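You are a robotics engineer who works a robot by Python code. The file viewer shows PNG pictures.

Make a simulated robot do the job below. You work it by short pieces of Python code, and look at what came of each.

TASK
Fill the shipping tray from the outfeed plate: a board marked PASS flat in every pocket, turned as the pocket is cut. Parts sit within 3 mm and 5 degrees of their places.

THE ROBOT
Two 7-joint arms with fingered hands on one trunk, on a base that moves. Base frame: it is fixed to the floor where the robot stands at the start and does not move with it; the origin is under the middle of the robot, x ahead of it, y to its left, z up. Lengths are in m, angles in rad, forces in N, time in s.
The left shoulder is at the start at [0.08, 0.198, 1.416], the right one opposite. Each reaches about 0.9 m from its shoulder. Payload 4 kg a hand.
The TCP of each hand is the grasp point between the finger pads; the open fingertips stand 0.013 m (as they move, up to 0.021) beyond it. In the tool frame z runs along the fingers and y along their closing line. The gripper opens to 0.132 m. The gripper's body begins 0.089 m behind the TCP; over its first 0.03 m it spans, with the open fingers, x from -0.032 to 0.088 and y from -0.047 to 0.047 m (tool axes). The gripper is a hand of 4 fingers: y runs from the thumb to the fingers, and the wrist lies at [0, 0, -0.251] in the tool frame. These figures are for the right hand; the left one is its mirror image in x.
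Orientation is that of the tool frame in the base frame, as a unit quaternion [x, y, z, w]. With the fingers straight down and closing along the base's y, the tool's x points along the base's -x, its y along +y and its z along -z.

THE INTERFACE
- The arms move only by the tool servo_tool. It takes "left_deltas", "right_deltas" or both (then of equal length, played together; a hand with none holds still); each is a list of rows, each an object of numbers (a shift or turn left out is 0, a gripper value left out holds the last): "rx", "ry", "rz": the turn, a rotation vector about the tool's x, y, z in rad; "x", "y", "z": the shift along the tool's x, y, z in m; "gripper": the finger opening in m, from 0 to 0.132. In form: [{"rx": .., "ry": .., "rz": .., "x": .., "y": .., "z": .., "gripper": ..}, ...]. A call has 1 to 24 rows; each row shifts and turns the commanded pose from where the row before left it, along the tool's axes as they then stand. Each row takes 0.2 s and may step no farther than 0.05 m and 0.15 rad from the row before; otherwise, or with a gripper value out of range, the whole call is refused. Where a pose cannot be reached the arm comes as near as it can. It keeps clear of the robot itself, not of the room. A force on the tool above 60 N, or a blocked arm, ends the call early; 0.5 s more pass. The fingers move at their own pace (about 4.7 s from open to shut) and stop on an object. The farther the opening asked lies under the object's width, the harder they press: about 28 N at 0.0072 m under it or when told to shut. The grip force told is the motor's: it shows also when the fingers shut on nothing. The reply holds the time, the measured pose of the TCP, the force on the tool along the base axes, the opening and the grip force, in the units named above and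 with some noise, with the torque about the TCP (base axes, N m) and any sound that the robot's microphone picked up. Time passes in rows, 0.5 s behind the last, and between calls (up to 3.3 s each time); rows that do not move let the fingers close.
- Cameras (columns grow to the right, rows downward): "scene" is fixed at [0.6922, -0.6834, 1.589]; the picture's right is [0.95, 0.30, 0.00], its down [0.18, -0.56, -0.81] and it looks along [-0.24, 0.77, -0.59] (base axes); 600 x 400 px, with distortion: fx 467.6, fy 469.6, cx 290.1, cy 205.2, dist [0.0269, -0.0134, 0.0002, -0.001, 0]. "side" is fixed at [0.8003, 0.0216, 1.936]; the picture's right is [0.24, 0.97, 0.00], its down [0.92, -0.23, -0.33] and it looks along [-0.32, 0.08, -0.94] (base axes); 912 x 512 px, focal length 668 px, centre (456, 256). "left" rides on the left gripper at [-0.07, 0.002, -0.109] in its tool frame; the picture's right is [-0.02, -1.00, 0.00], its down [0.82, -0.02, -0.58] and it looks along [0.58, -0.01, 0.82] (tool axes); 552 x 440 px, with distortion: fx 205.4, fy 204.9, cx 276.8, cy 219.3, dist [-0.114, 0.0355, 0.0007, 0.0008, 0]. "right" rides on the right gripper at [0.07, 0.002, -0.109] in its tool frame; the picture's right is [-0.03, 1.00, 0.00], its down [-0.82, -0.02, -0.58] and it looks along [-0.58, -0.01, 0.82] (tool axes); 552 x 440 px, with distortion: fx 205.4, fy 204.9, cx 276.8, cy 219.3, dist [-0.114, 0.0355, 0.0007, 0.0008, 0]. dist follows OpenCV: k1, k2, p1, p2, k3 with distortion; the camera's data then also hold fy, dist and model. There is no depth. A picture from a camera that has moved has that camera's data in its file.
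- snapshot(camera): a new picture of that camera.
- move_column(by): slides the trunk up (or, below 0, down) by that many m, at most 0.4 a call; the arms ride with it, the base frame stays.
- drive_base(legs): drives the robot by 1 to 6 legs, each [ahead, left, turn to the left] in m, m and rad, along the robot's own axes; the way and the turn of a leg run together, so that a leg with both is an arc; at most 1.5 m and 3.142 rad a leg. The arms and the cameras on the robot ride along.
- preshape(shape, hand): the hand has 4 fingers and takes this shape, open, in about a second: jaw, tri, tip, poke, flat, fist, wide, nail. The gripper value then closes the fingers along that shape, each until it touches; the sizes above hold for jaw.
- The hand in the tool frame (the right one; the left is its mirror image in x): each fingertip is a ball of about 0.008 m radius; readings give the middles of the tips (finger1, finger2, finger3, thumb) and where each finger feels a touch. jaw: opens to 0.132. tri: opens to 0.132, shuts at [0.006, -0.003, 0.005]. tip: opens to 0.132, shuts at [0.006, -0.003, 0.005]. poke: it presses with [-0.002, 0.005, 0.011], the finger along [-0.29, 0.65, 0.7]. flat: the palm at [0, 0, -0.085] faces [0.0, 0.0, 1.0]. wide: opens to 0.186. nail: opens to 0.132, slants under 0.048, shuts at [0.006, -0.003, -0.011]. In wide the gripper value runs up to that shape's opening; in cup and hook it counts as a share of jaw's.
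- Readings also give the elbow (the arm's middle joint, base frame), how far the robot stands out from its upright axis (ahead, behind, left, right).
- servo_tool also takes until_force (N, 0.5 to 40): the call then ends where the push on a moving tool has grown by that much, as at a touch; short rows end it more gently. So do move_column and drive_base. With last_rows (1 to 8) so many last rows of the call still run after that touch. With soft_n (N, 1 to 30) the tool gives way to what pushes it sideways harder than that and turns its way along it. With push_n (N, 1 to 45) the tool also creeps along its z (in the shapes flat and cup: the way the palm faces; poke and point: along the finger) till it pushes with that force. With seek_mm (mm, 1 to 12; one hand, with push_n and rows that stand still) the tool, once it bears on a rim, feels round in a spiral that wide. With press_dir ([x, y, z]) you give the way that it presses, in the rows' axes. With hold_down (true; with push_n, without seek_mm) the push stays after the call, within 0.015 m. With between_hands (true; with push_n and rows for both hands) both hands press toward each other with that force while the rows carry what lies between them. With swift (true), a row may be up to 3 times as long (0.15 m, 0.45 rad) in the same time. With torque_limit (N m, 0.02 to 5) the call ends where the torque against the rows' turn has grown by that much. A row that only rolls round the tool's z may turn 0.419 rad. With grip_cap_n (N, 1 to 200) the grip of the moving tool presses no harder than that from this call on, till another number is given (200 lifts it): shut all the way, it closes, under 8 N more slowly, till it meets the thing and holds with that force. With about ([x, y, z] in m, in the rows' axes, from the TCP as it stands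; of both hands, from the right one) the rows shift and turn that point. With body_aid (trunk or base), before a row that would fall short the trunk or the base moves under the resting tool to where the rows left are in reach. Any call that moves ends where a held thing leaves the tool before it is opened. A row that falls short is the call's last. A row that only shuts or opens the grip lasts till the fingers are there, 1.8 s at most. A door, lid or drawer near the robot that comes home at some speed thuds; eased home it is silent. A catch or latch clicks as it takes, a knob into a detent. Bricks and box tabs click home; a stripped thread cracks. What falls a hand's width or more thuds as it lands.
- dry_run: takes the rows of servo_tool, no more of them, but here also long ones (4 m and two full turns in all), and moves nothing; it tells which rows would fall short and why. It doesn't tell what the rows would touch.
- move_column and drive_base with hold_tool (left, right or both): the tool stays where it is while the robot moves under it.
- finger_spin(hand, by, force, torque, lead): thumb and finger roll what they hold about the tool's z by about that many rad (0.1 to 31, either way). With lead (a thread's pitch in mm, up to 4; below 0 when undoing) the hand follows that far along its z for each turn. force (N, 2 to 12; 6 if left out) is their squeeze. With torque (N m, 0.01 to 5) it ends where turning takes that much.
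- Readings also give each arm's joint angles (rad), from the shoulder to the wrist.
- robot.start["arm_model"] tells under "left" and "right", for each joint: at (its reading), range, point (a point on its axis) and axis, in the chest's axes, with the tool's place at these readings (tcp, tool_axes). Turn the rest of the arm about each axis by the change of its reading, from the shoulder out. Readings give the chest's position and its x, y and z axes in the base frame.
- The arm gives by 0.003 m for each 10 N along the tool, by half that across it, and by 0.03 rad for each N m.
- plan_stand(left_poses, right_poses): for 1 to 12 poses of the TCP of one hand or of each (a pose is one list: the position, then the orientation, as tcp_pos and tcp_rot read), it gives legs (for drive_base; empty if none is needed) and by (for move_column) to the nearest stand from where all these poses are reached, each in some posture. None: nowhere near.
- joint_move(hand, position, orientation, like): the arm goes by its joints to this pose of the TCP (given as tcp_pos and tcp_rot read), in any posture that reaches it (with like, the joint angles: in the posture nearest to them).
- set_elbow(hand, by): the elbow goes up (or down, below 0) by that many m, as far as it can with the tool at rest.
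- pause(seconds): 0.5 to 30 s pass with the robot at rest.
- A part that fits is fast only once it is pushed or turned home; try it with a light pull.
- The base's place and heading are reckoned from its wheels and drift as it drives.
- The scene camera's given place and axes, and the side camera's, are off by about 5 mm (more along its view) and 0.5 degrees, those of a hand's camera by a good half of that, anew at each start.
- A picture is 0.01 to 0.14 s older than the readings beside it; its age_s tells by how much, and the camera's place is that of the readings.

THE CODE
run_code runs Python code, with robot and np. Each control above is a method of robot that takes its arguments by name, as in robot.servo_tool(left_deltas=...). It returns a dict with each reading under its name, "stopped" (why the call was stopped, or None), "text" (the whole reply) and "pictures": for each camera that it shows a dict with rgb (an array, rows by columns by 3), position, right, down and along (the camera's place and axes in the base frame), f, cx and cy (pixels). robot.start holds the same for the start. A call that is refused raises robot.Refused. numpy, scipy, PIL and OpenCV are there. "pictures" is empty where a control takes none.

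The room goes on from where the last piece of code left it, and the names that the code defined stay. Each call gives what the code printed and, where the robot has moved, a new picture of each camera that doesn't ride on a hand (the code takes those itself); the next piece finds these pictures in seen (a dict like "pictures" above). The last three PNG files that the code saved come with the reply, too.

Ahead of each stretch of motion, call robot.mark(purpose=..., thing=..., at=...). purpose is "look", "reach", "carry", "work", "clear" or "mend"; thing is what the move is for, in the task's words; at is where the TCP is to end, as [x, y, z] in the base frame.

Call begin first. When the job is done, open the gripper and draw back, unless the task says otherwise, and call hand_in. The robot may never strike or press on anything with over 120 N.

Request:
begin()

```text
The code runs in /workdir/runs/start0.
time_s: 0.0
left_tcp_pos: [0.5225, 0.3602, 0.986]
left_tcp_rot: [0.0, 1.0, 0.001, 0.0]
left_wrist_force: [0.2, -0.2, -0.7]
left_ft_torque: [0.01, 0.02, 0.02]
left_width: 0.132
left_grip_force: 0.0
left_shape: jaw
left_fingertips: [[-0.0186, 0.0742, 0.0047], [0.0175, 0.0737, 0.0058], [0.0184, -0.074, 0.0053], [-0.0188, -0.0743, 0.005]]
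left_joint angles: [0.354, 0.45, 0.021, 1.574, 1.23, -2.793, 2.447]
left_elbow: [0.2478, 0.2615, 1.1329]
right_tcp_pos: [0.4278, -0.39, 1.0658]
right_tcp_rot: [0.0, 1.0, -0.001, 0.0]
right_wrist_force: [-0.1, -0.1, 0.6]
right_ft_torque: [-0.01, -0.02, -0.01]
right_width: 0.1316
right_grip_force: 0.1
right_shape: jaw
right_fingertips: [[0.0183, 0.074, 0.0044], [-0.018, 0.0735, 0.0056], [-0.0185, -0.0745, 0.0047], [0.018, -0.0737, 0.0045]]
right_joint angles: [0.511, -0.358, 1.443, 0.953, 1.925, 2.777, -0.157]
right_elbow: [0.1724, -0.2499, 1.2115]
trunk travel left (down, up): [-0.826, 0.014]
robot x, y, heading: [0.001, 0.0012, -0.004]
stands out: [0.618, 0.275, 0.444, 0.474]
chest position: [0.0028, 0.0017, 1.4163]
chest axes: [[1.0, 0.0, -0.0022], [0.0, 1.0, 0.0], [0.0022, 0.0, 1.0]]
at 0 s; pictures: scene, side
```

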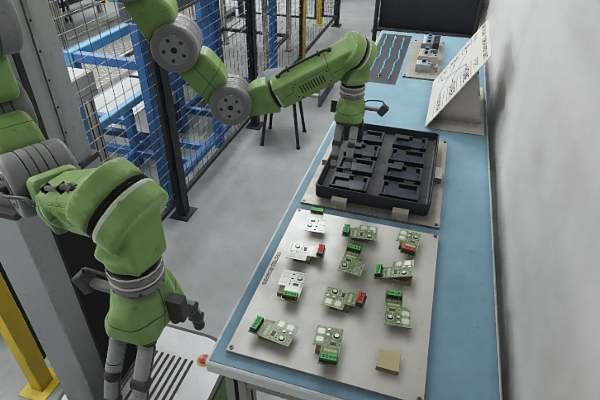

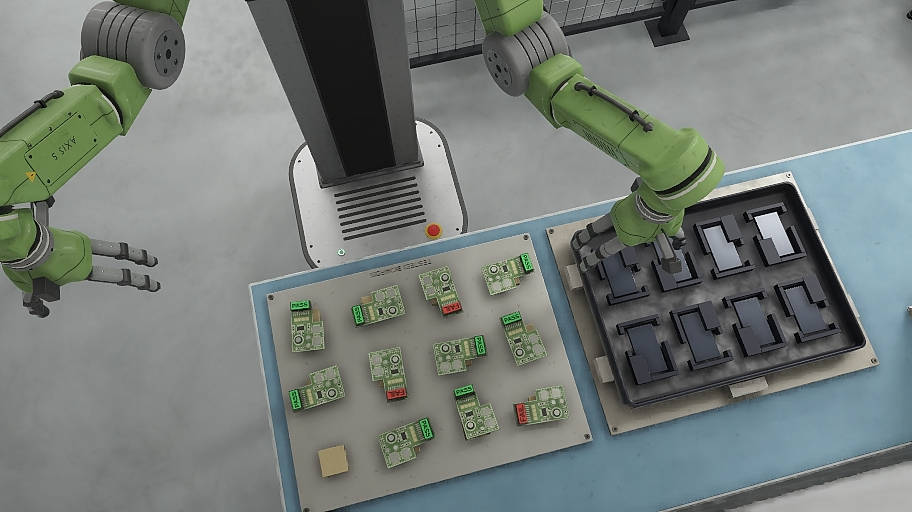

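```python
import cv2, numpy as np, json
from PIL import Image
print(robot.start.keys())
for k,v in robot.start['pictures'].items():
    print(k,{a:(b if a!='rgb' else b.shape) for a,b in v.items()})
print(robot.start['arm_model'])
S=robot.start['pictures']['side']['rgb']
def crop(img,x0,y0,x1,y1,s,name):
    c=cv2.resize(img[y0:y1,x0:x1],None,fx=s,fy=s,interpolation=cv2.INTER_CUBIC)
    Image.fromarray(c).save(name)
crop(S,255,220,605,512,4,'a.png')
crop(S,540,160,890,450,4,'b.png')
crop(robot.start['pictures']['scene']['rgb'],200,20,520,400,3.5,'c.png')
```

```text
dict_keys(['stopped', 'text', 'time_s', 'left_tcp_pos', 'left_tcp_rot', 'left_wrist_force', 'left_ft_torque', 'left_width', 'left_grip_force', 'left_shape', 'left_fingertips', 'left_joint angles', 'left_elbow', 'right_tcp_pos', 'right_tcp_rot', 'right_wrist_force', 'right_ft_torque', 'right_width', 'right_grip_force', 'right_shape', 'right_fingertips', 'right_joint angles', 'right_elbow', 'trunk travel left (down, up)', 'robot x, y, heading', 'stands out', 'chest position', 'chest axes', 'pictures', 'arm_model'])
scene {'position': array([ 0.6922, -0.6834,  1.589 ]), 'right': array([0.954 , 0.2997, 0.    ]), 'down': array([ 0.1772, -0.5641, -0.8065]), 'along': array([-0.2417,  0.7694, -0.5912]), 'f': 467.6, 'cx': 290.1, 'cy': 205.2, 'fy': 469.6, 'dist': array([ 0.0269, -0.0134,  0.0002, -0.001 ,  0.    ]), 'model': 'radial', 'age_s': 0.106, 'rgb': (400, 600, 3)}
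right {'position': array([ 0.3588, -0.3887,  1.1721]), 'right': array([2.420e-02, 9.997e-01, 7.000e-04]), 'down': array([ 0.816 , -0.0203,  0.5778]), 'along': array([ 0.5777, -0.0134, -0.8161]), 'f': 205.4, 'cx': 276.8, 'cy': 219.3, 'fy': 204.9, 'dist': array([-0.114 ,  0.0355,  0.0007,  0.0008,  0.    ]), 'model': 'radial', 'age_s': 0.024, 'rgb': (440, 552, 3)}
left {'position': array([0.5944, 0.3629, 1.0946]), 'right': array([ 2.590e-02, -9.997e-01,  3.000e-04]), 'down': array([-0.816 , -0.021 ,  0.5776]), 'along': array([-0.5775, -0.0153, -0.8163]), 'f': 205.4, 'cx': 276.8, 'cy': 219.3, 'fy': 204.9, 'dist': array([-0.114 ,  0.0355,  0.0007,  0.0008,  0.    ]), 'model': 'radial', 'age_s': 0.041, 'rgb': (440, 552, 3)}
side {'position': array([0.8003, 0.0216, 1.936 ]), 'right': array([0.2436, 0.9699, 0.    ]), 'down': array([ 0.9159, -0.2301, -0.3289]), 'along': array([-0.319 ,  0.0801, -0.9444]), 'f': 668.3, 'cx': 456.0, 'cy': 256.0, 'age_s': 0.102, 'rgb': (512, 912, 3)}
{'left': {'at': [0.35483, 0.45117, 0.02007, 1.57359, 1.23063, -2.79183, 2.4466], 'range': [[-1.8675, 1.8675], [-1.15192, 2.16421], [-0.45379, 1.65806], [0.03491, 2.56563], [-2.86234, 2.86234], [-2.86234, 2.86234], [-3.00197, 3.00197]], 'point': [[0.0766, 0.1975, 0.1004], [0.0768, 0.1975, 0.0003], [0.1458, 0.2229, -0.1507], [0.2477, 0.2606, -0.2837], [0.3446, 0.2965, -0.271], [0.5175, 0.3606, -0.1759], [0.5178, 0.3607, -0.2459]], 'axis': [[-0.0022, 0.0, 1.0], [0.3474, -0.9377, 0.0007], [0.3474, -0.9377, 0.0007], [0.3474, -0.9377, 0.0007], [-0.8333, -0.3091, -0.4583], [-0.6674, -0.555, 0.4965], [-0.0044, -0.0013, 1.0]], 'slides': [False, False, False, False, False, False, False], 'tcp': [0.5186, 0.3609, -0.4273], 'tool_axes': [[-1.0, 0.0004, -0.0043], [0.0004, 1.0, 0.0013], [0.0044, 0.0013, -1.0]]}, 'right':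 {'at': [0.51138, -0.35762, 1.44409, 0.95312, 1.92545, 2.77647, -0.15708], 'range': [[-1.8675, 1.8675], [-1.15192, 2.16421], [-0.45379, 1.65806], [0.03491, 2.56563], [-2.86234, 2.86234], [-2.86234, 2.86234], [-3.00197, 3.00197]], 'point': [[0.0766, -0.1976, 0.1004], [0.0768, -0.1976, 0.0003], [0.0259, -0.1688, -0.1571], [0.1703, -0.2498, -0.2031], [0.2604, -0.3004, -0.191], [0.4216, -0.391, -0.0969], [0.4219, -0.391, -0.1669]], 'axis': [[0.0022, 0.0, -1.0], [-0.4894, -0.872, -0.0011], [-0.4894, -0.872, -0.0011], [-0.4894, -0.872, -0.0011], [0.777, -0.4367, 0.4534], [0.8573, -0.1357, -0.4967], [0.0041, 0.0001, -1.0]], 'slides': [False, False, False, False, False, False, False], 'tcp': [0.4226, -0.3909, -0.3483], 'tool_axes': [[-1.0, 0.0004, -0.0041], [0.0004, 1.0, 0.0001], [0.0041, 0.0001, -1.0]]}}
at 0 s; pictures: a.png, b.png, c.png
```

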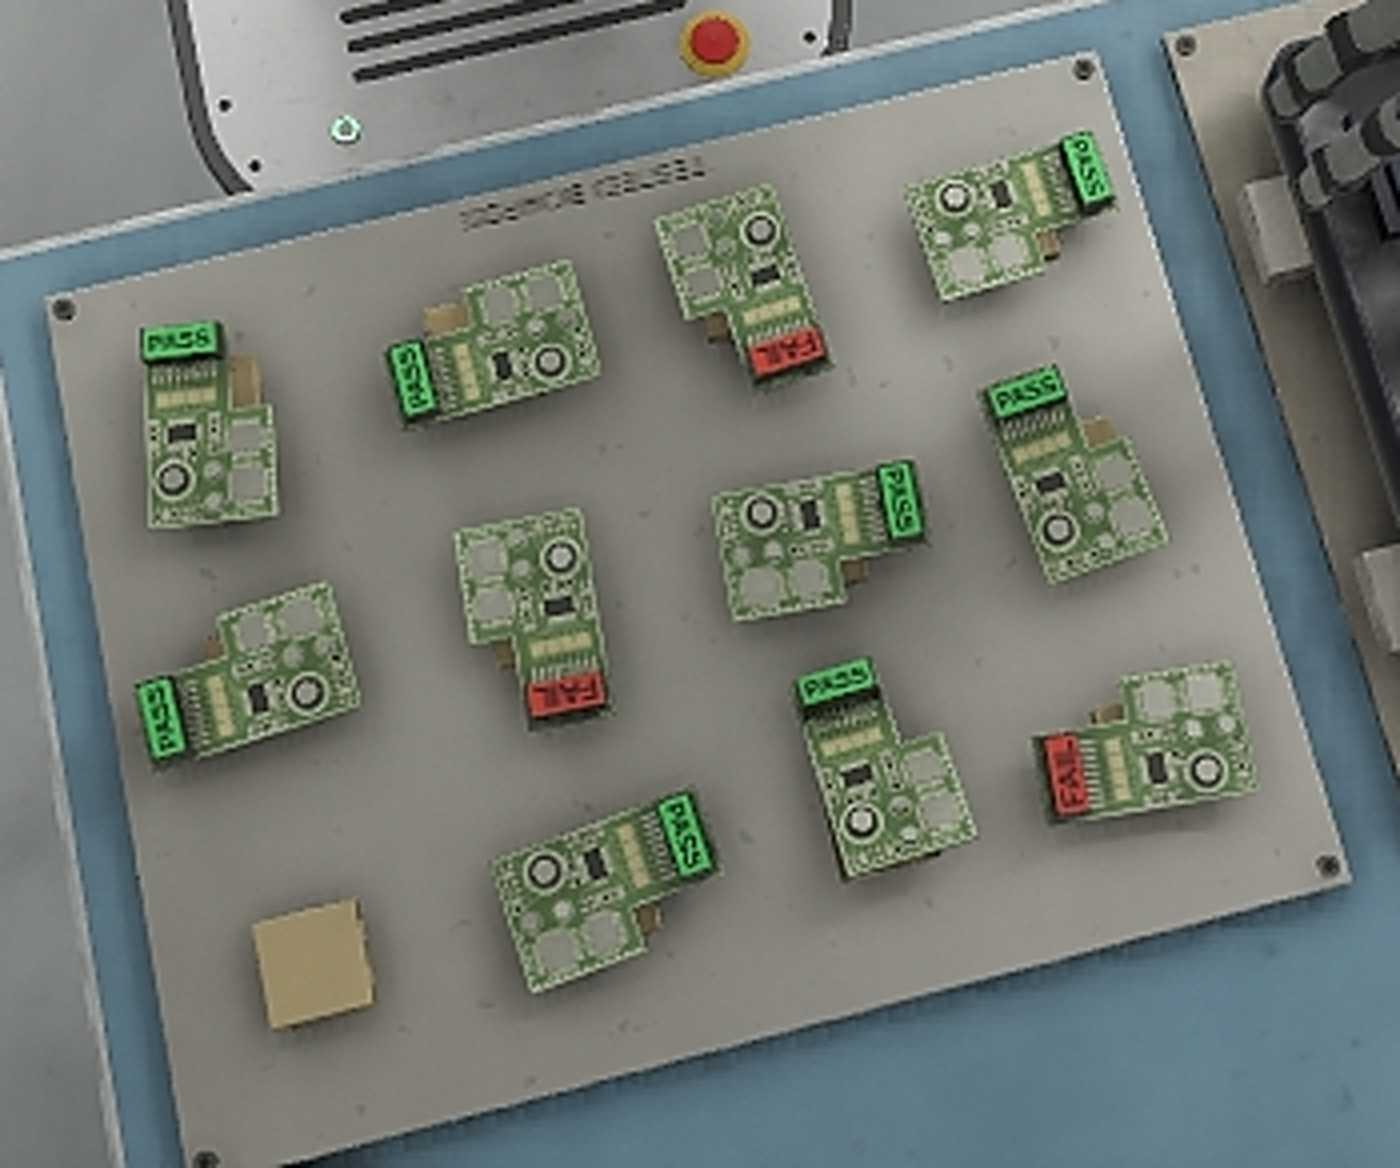

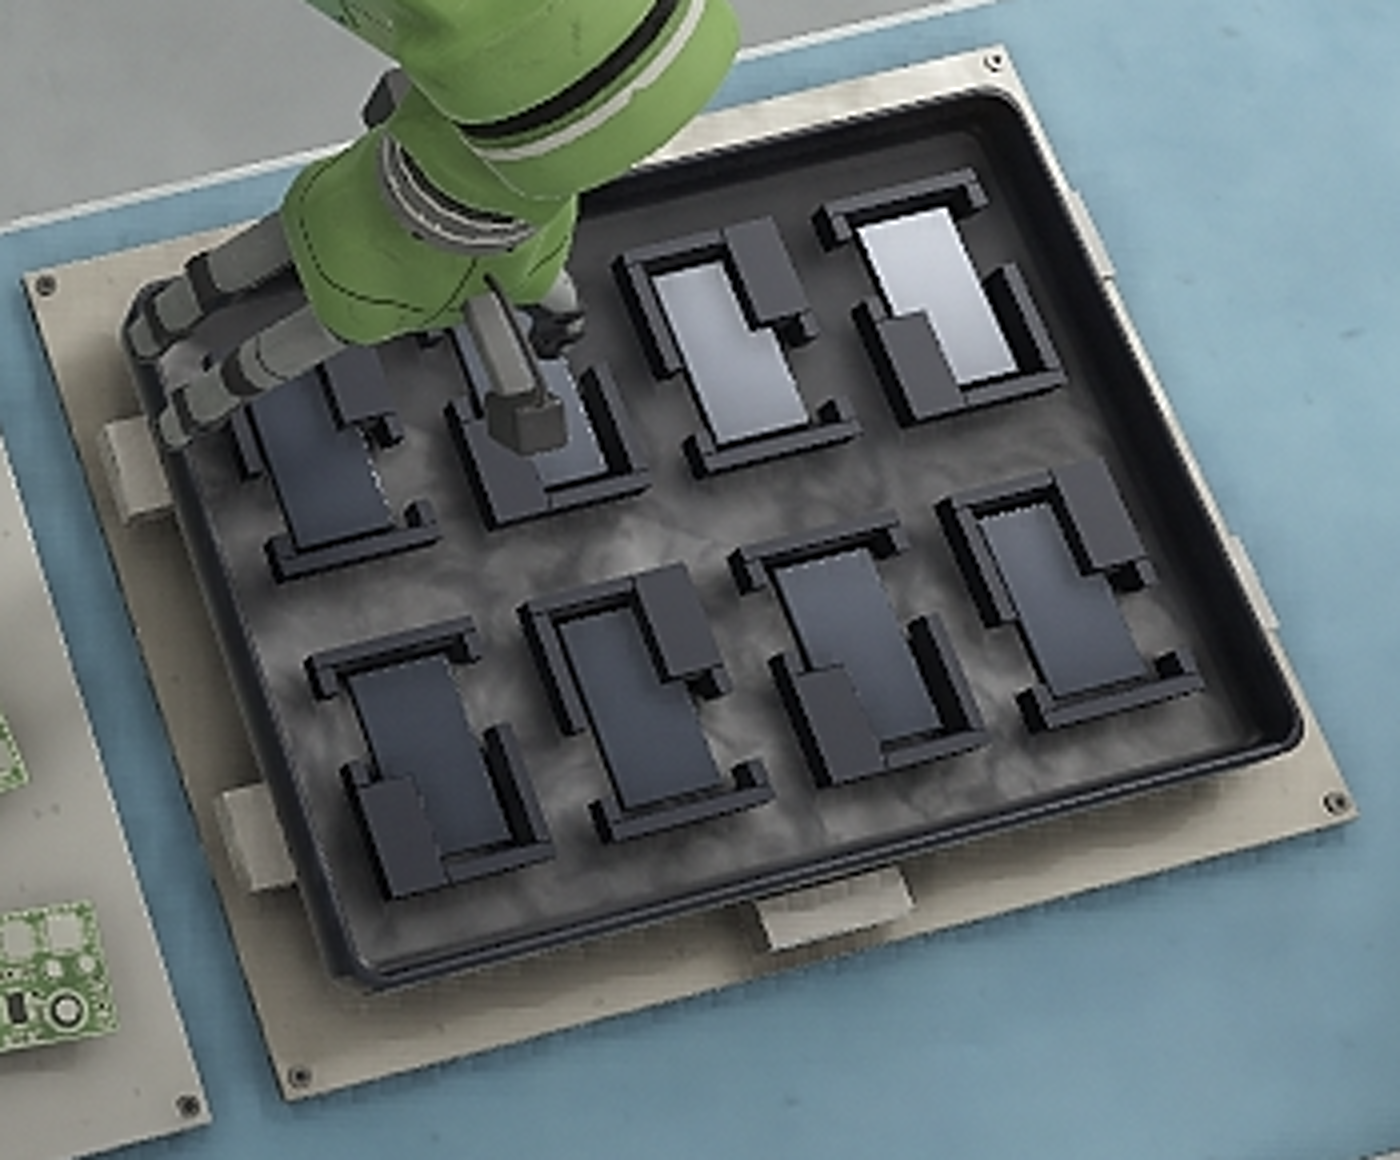

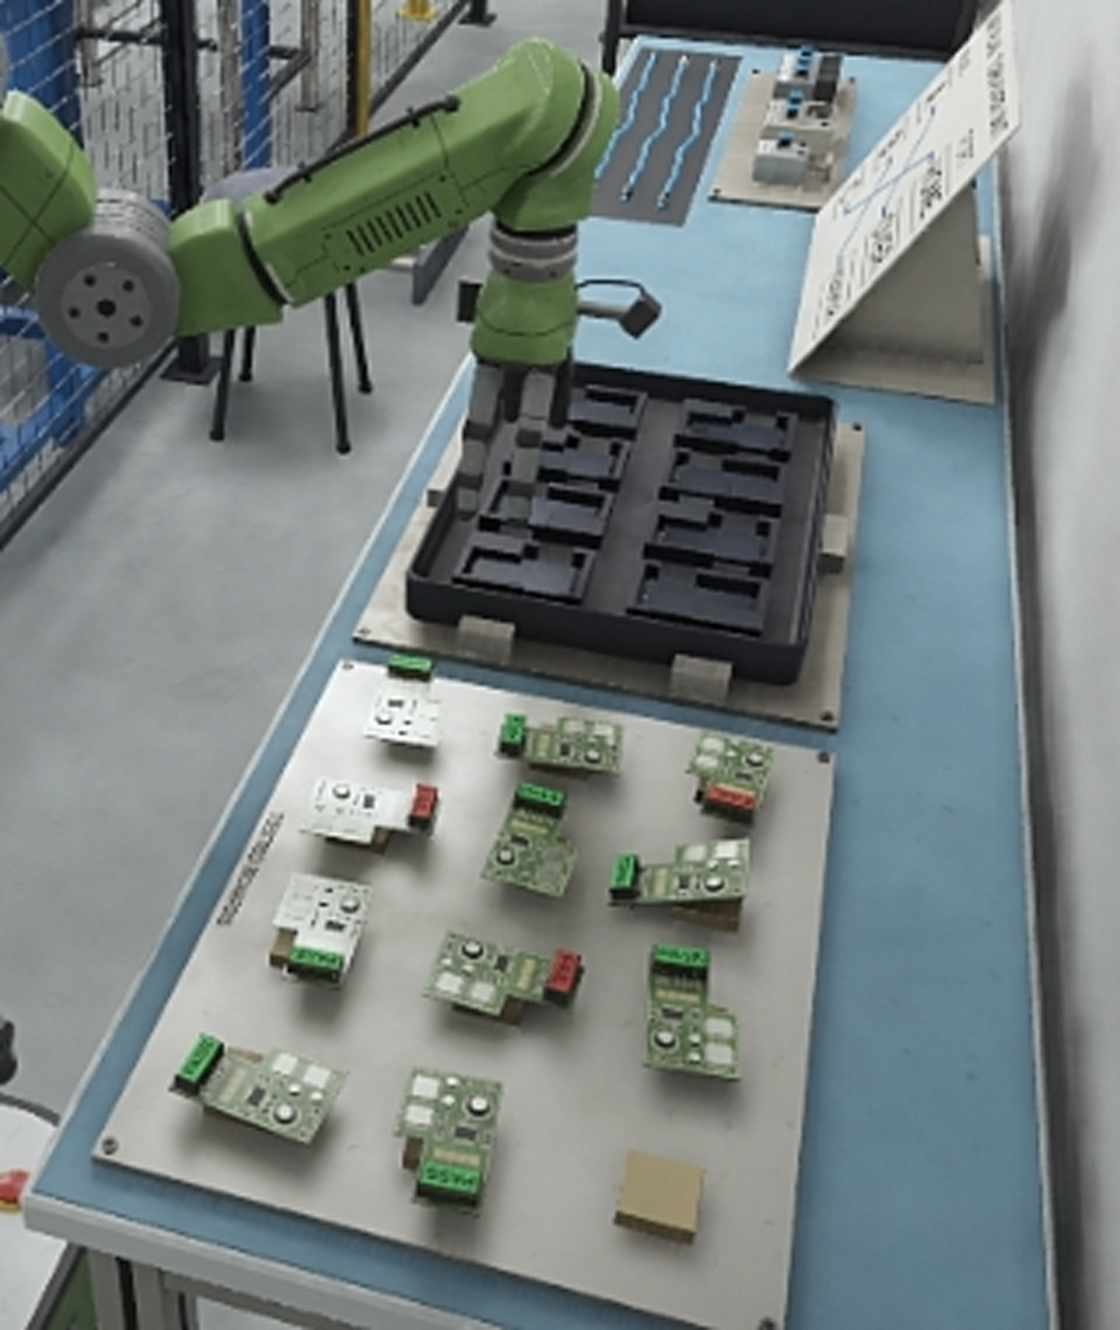

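```python
def snap(cam,n=1):
    ps=[robot.snapshot(camera=cam) for _ in range(n)]
    p=dict(ps[-1]['pictures'][cam])
    p['rgb']=np.mean([q['pictures'][cam]['rgb'].astype(float) for q in ps],axis=0).round().astype(np.uint8)
    for k in ['position','right','down','along']:
        p[k]=np.mean([q['pictures'][cam][k] for q in ps],axis=0)
    p['reply']=ps[-1]
    return p
P0={c:snap(c,6) for c in ['side','scene','left','right']}
print(P0['left']['reply']['text'])
crop(P0['left']['rgb'],0,0,552,440,2.5,'a.png')
crop(P0['right']['rgb'],0,0,552,440,2.5,'b.png')
crop(P0['scene']['rgb'],220,195,445,400,6,'c.png')
```

```text
taken
at 0 s; pictures: a.png, b.png, c.png
```

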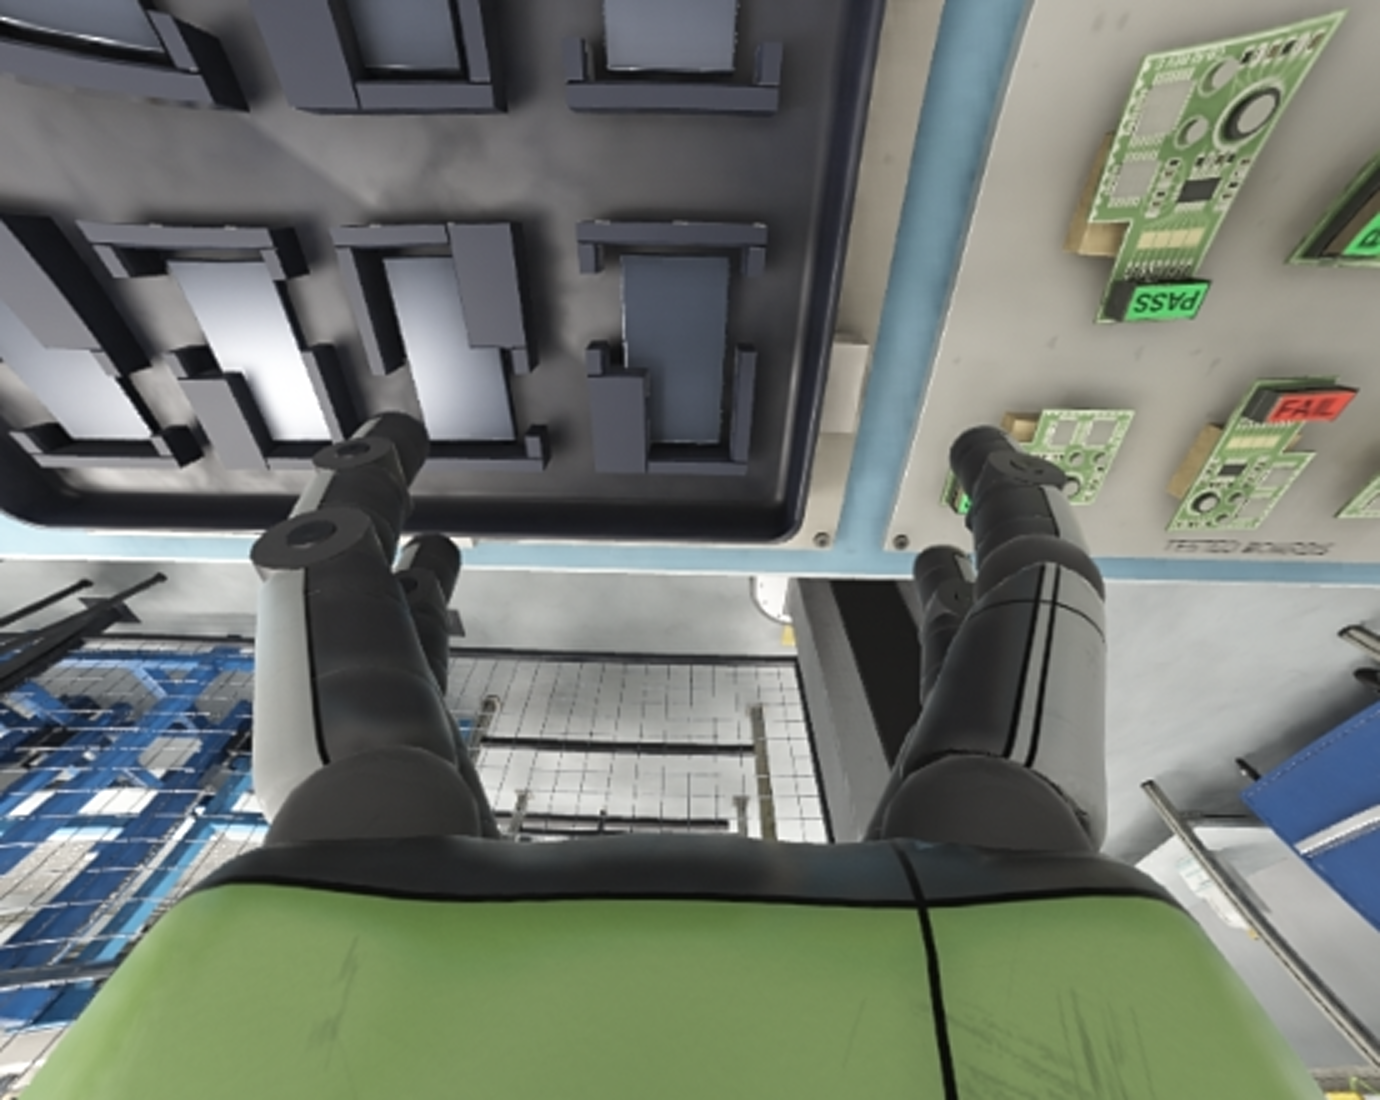

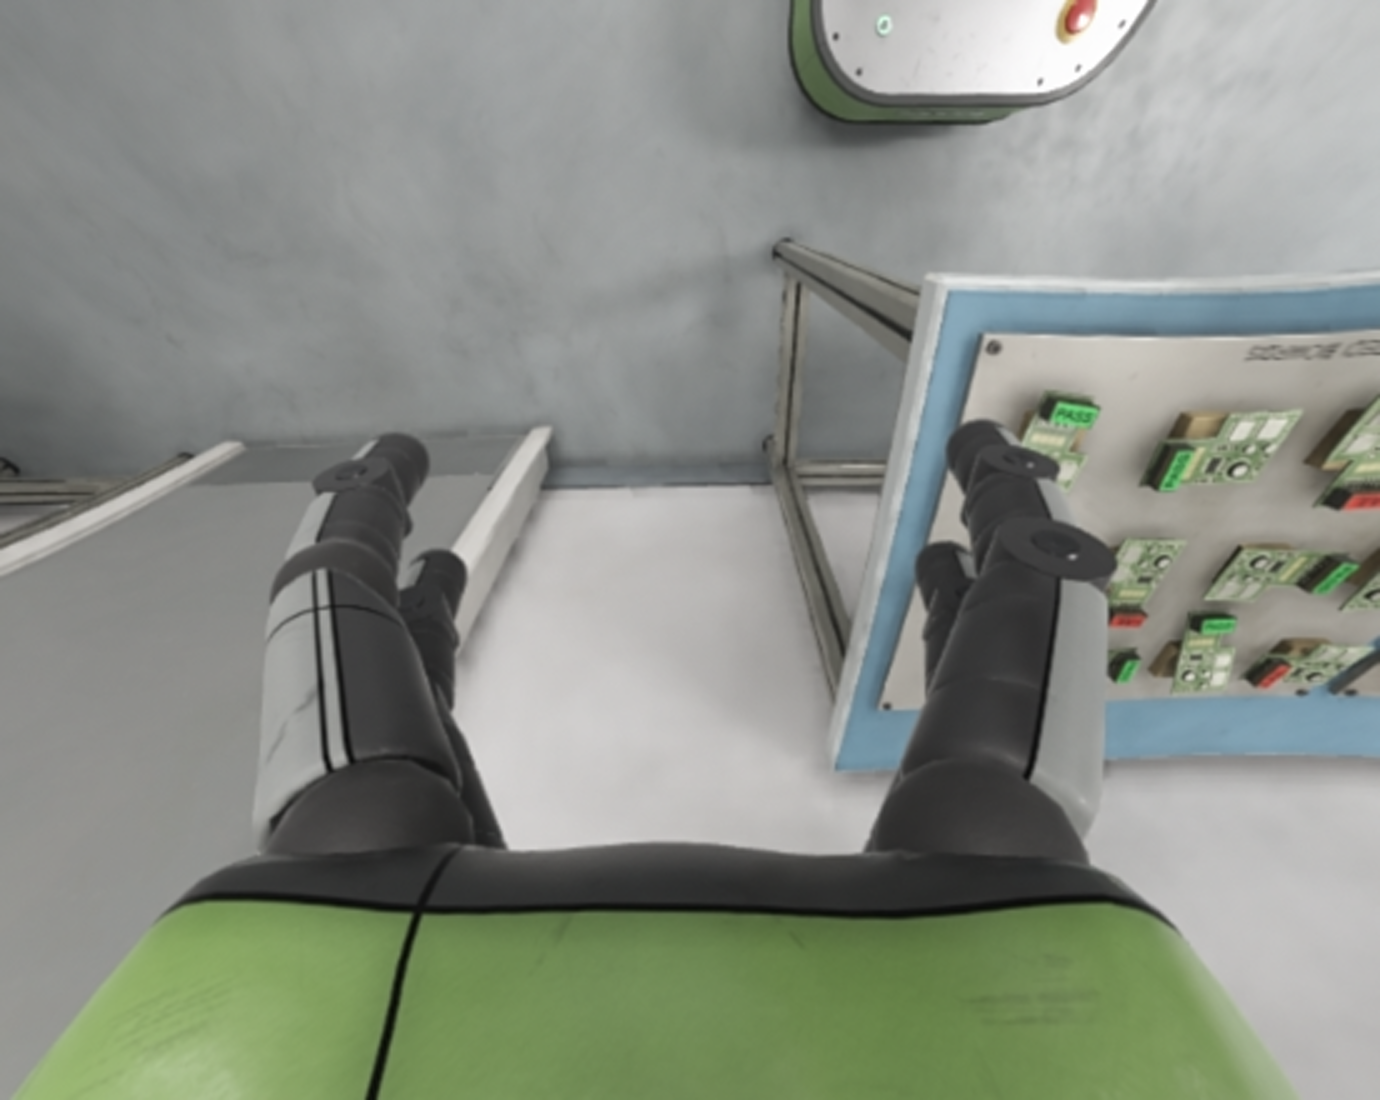

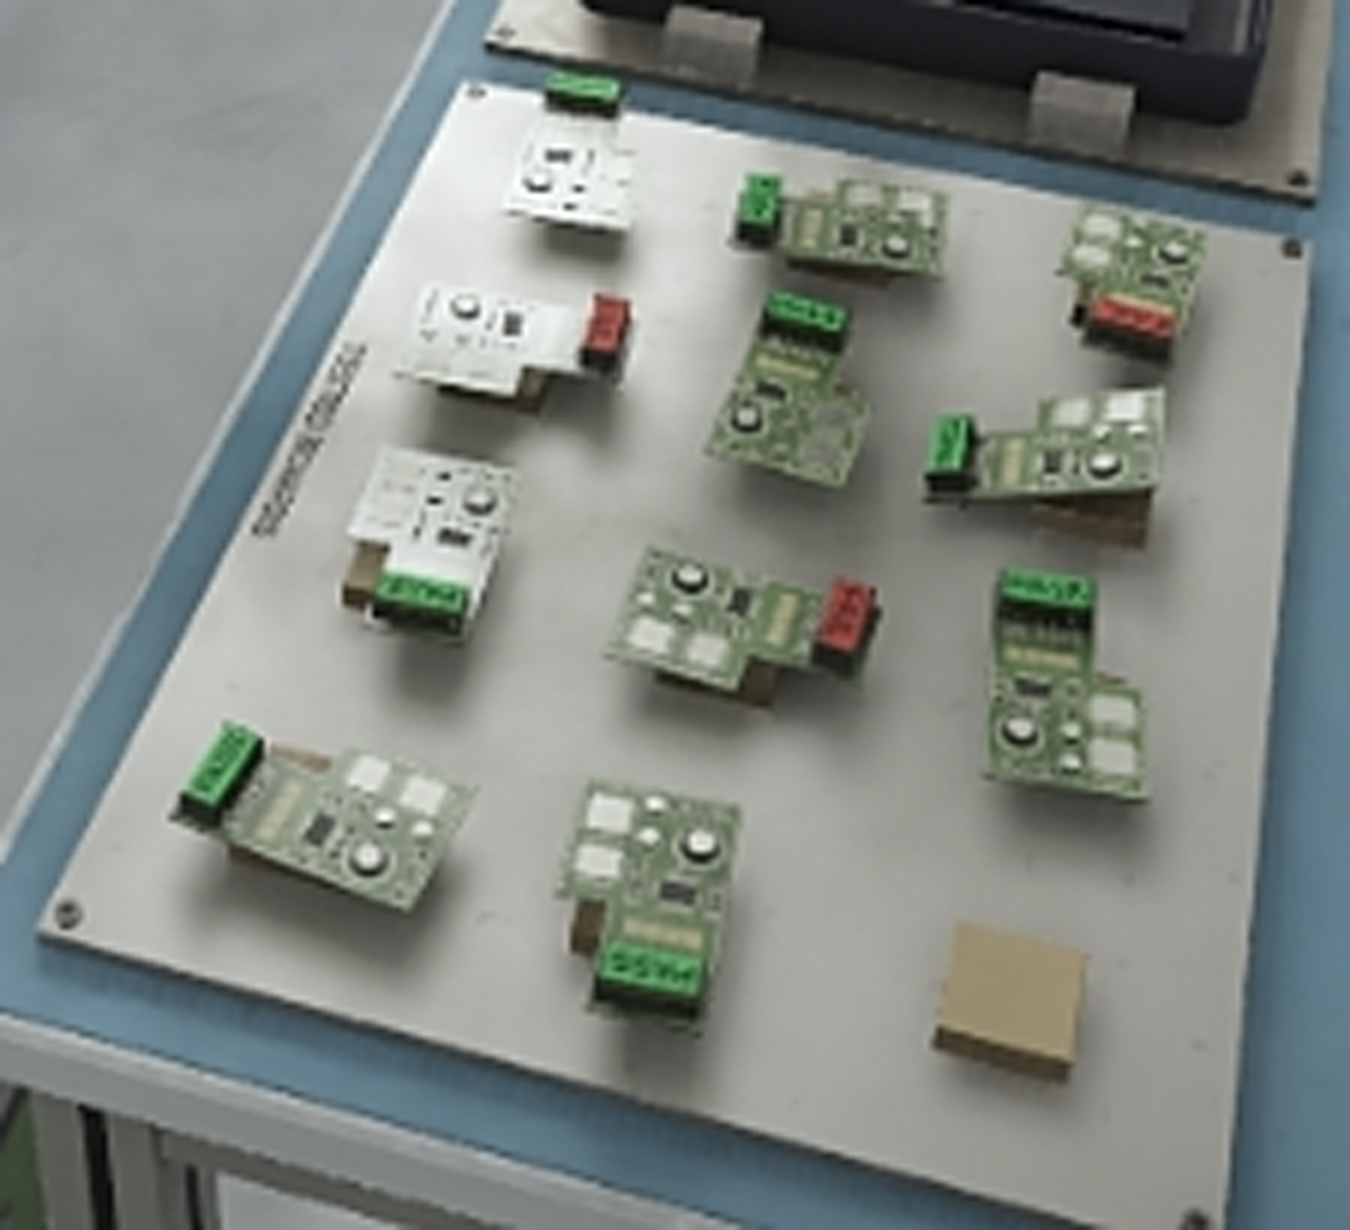

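```python
from scipy.spatial.transform import Rotation as Rot
from scipy.optimize import least_squares
def camR(p):
    R=np.array([p['right'],p['down'],p['along']]).T
    u,s,vt=np.linalg.svd(R); return u@vt
def Kd(p):
    return np.array([[p['f'],0,p['cx']],[0,p.get('fy',p['f']),p['cy']],[0,0,1.]]), np.array(p.get('dist',np.zeros(5)),float)
def proj(p,X):
    X=np.atleast_2d(X).astype(float); K,d=Kd(p)
    Xc=(X-p['position'])@camR(p)
    x=Xc[:,0]/Xc[:,2]; y=Xc[:,1]/Xc[:,2]; r2=x*x+y*y
    k=1+d[0]*r2+d[1]*r2**2+d[4]*r2**3
    xd=x*k+2*d[2]*x*y+d[3]*(r2+2*x*x); yd=y*k+d[2]*(r2+2*y*y)+2*d[3]*x*y
    return np.c_[K[0,0]*xd+K[0,2],K[1,1]*yd+K[1,2]]
def ray(p,uv):
    K,d=Kd(p); uv=np.atleast_2d(uv).astype(float)
    n=cv2.undistortPointsIter(uv.reshape(-1,1,2),K,d,None,None,(3,100,1e-10)).reshape(-1,2)
    r=np.c_[n,np.ones(len(n))]@camR(p).T
    return r/np.linalg.norm(r,axis=1,keepdims=True)
def onz(p,uv,z):
    r=ray(p,uv); t=(z-p['position'][2])/r[:,2]
    return p['position']+r*t[:,None]
def tri(obs):
    A=np.zeros((3,3));b=np.zeros(3)
    for p,uv in obs:
        r=ray(p,uv)[0]; M=np.eye(3)-np.outer(r,r); A+=M; b+=M@p['position']
    X=np.linalg.solve(A,b)
    return X,[np.round(proj(p,X)[0]-uv,1) for p,uv in obs]
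np.set_printoptions(precision=4,suppress=True,linewidth=150)
def un(x0,y0,s): return lambda u,v:np.array([x0+(u+.5)/s-.5,y0+(v+.5)/s-.5])
sa=un(255,220,4); sb=un(540,160,4); sc=un(220,195,6); sc2=un(200,20,3.5); h=un(0,0,2.5)
C={
's1':dict(side=sa(62,309),scene=sc(67,913),right=h(993,347)),
's2':dict(side=sa(1084,69),scene=sc(476,92),left=h(901,542)),
's3':dict(side=sa(1329,866),scene=sc(1291,248),right=h(1301,692)),
's4':dict(side=sa(205,1161),right=h(886,706)),
't1':dict(side=sb(45,286),scene=sc(504,33),left=h(822,540)),
't2':dict(side=sb(299,1076),scene=sc(1298,178),right=h(1350,691)),
't3':dict(side=sb(1336,803),scene=sc2(857,428)),
}
for k,v in C.items(): print(k,*tri([(P0[c],uv) for c,uv in v.items()]))
```

```text
s1 [ 0.431  -0.2055  0.8691] [array([-1.4, -1.7]), array([1.3, 4.1]), array([ 5.1, -0.2])]
s2 [0.4315 0.2401 0.8634] [array([ 1.4, -1.4]), array([2.1, 2.4]), array([0.7, 4.2])]
s3 [0.7716 0.2361 0.8654] [array([-1.4, -2. ]), array([2.8, 2.6]), array([4.6, 0.3])]
s4 [ 0.775  -0.2066  0.8583] [array([-0.7,  0.7]), array([ 0.5, -0.3])]
t1 [0.4313 0.2855 0.8631] [array([ 1.4, -1.7]), array([2.2, 2.4]), array([0.7, 4.3])]
t2 [0.7711 0.2818 0.8651] [array([-1. , -2.2]), array([2.5, 2.8]), array([5.3, 0.7])]
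t3 [0.7698 0.7173 0.8719] [array([-1. , -3.2]), array([1.7, 0.4])]
at 0 s; pictures: none, as the robot has not moved
```

```python
def zoom(img,x0,y0,x1,y1,s,name=None,gamma=1.0,step=10,pts=None,lines=None):
    M=np.array([[s,0,-x0*s],[0,s,-y0*s]],float)
    c=cv2.warpAffine(img,M,(int((x1-x0)*s),int((y1-y0)*s)),flags=cv2.INTER_CUBIC)
    c=(255*(c/255.)**gamma).astype(np.uint8)
    if step:
        for x in range(int(np.ceil(x0/step)*step),int(x1),step):
            cv2.line(c,(int((x-x0)*s),0),(int((x-x0)*s),8),(255,255,0),1); cv2.putText(c,str(x),(int((x-x0)*s)-10,20),0,0.4,(255,255,0),1)
        for y in range(int(np.ceil(y0/step)*step),int(y1),step):
            cv2.line(c,(0,int((y-y0)*s)),(8,int((y-y0)*s)),(255,255,0),1); cv2.putText(c,str(y),(10,int((y-y0)*s)+4),0,0.4,(255,255,0),1)
    if pts is not None:
        for q in pts: cv2.circle(c,tuple(np.round((np.array(q)-[x0,y0])*s*16).astype(int)),24,(255,0,0),-1,cv2.LINE_AA,4)
    if lines is not None:
        for L in lines:
            cv2.polylines(c,[np.round((np.array(L)-[x0,y0])*s*16).astype(np.int32)],False,(255,0,255),1,cv2.LINE_AA,4)
    if name: Image.fromarray(c).save(name)
    return c
zoom(P0['left']['rgb'],120,70,320,200,7,'a.png',0.7)
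zoom(P0['scene']['rgb'],310,120,450,230,10,'b.png',0.55)
zoom(P0['left']['rgb'],410,0,552,140,8,'c.png',1)
rs=[robot.snapshot(camera='left') for _ in range(10)]
print(rs[0].keys())
print(np.std([r['pictures']['left']['position'] for r in rs],axis=0),np.std([r['pictures']['left']['along'] for r in rs],axis=0))
print(np.std([r['pictures']['left']['rgb'] for r in rs],axis=0).mean())
print(rs[0]['pictures']['left']['position'],robot.start['left_tcp_pos'],robot.start['left_tcp_rot'])
```

```text
dict_keys(['stopped', 'text', 'taken', 'pictures'])
[0. 0. 0.] [0. 0. 0.]
3.71582073033999
[0.5944 0.3629 1.0946] [0.5225, 0.3602, 0.986] [0.0, 1.0, 0.001, 0.0]
at 0 s; pictures: a.png, b.png, c.png
```

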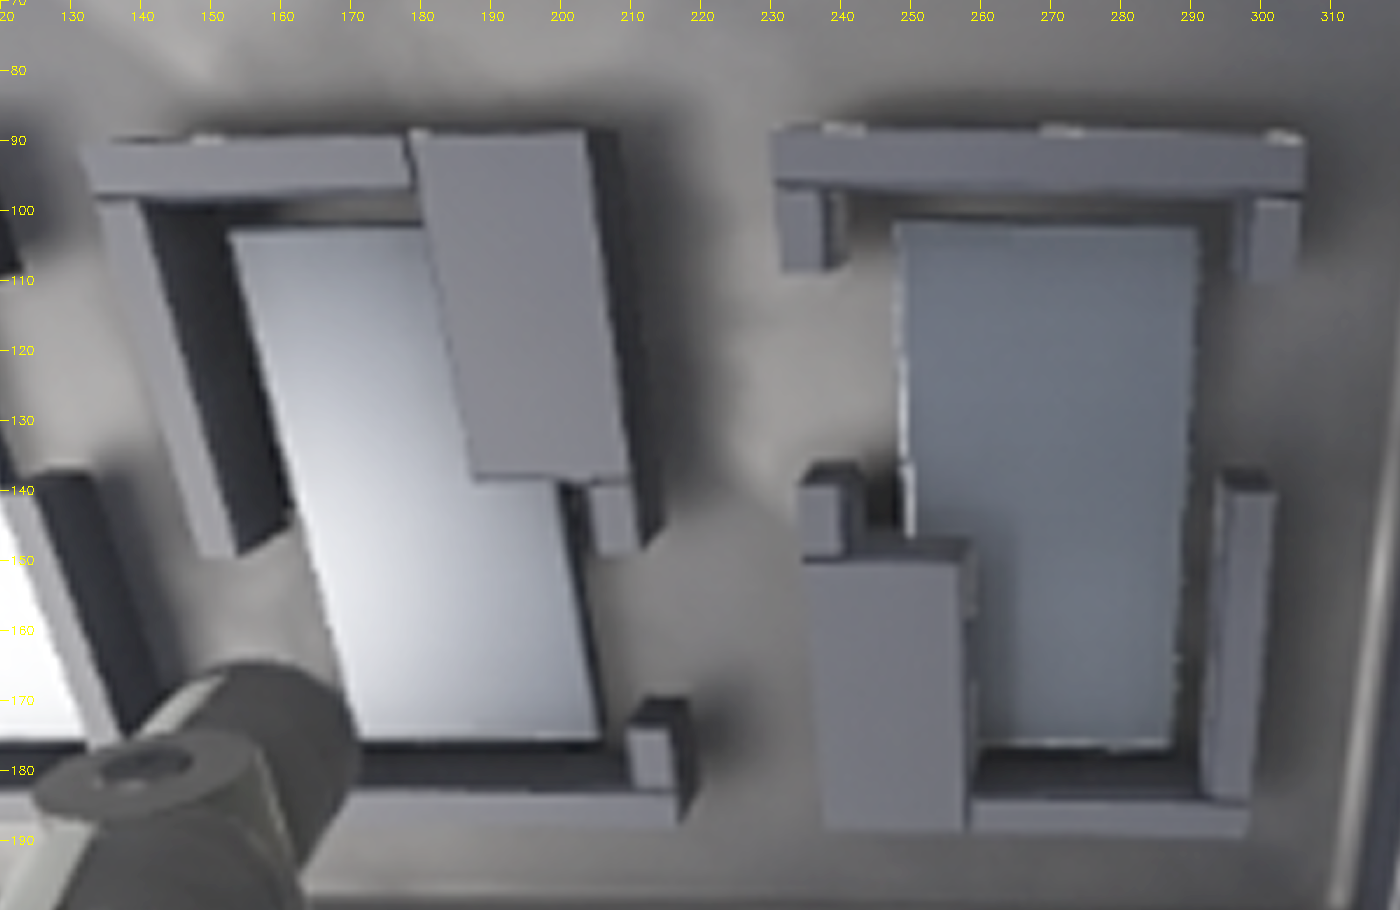

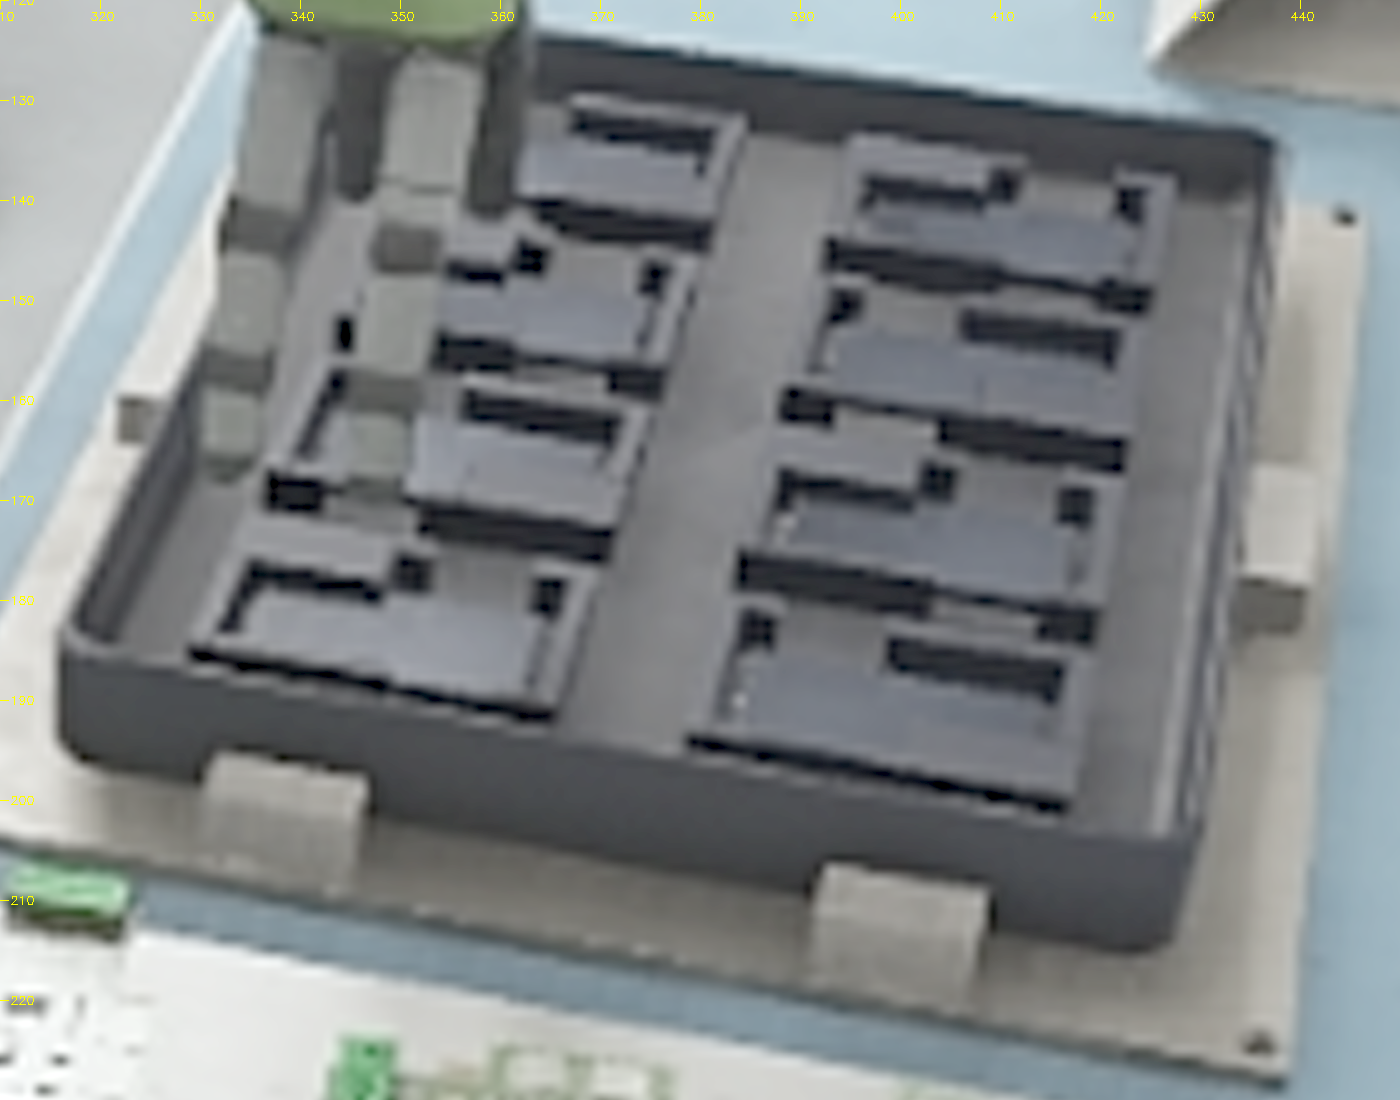

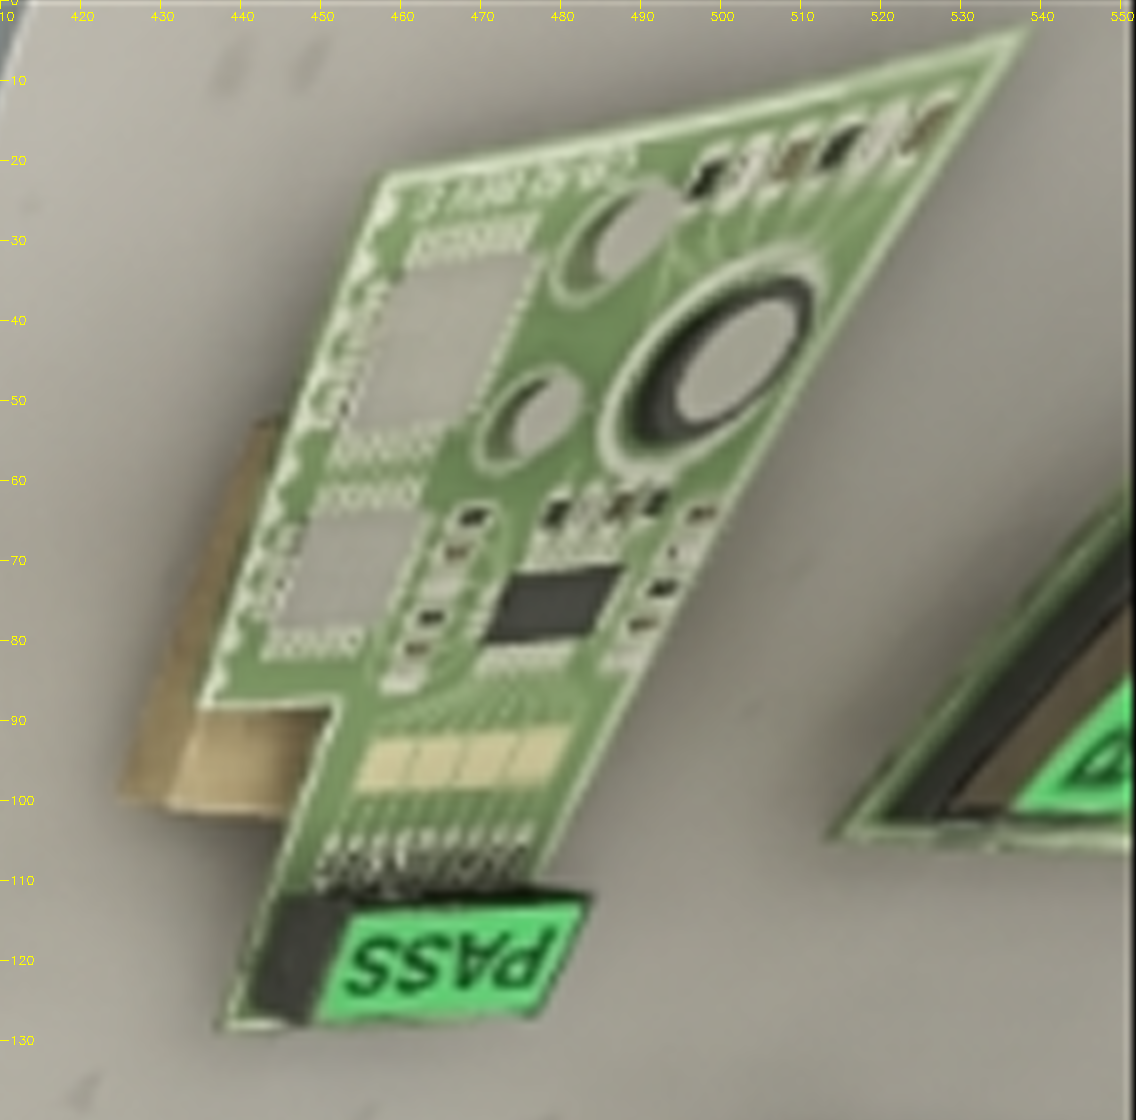

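```python
zoom(P0['side']['rgb'],680,190,850,350,8,'a.png',0.6)
zoom(P0['side']['rgb'],595,240,765,395,8,'b.png',0.6)
zoom(P0['side']['rgb'],410,230,580,380,8,'c.png',1)
```

```text
at 0 s; pictures: a.png, b.png, c.png
```

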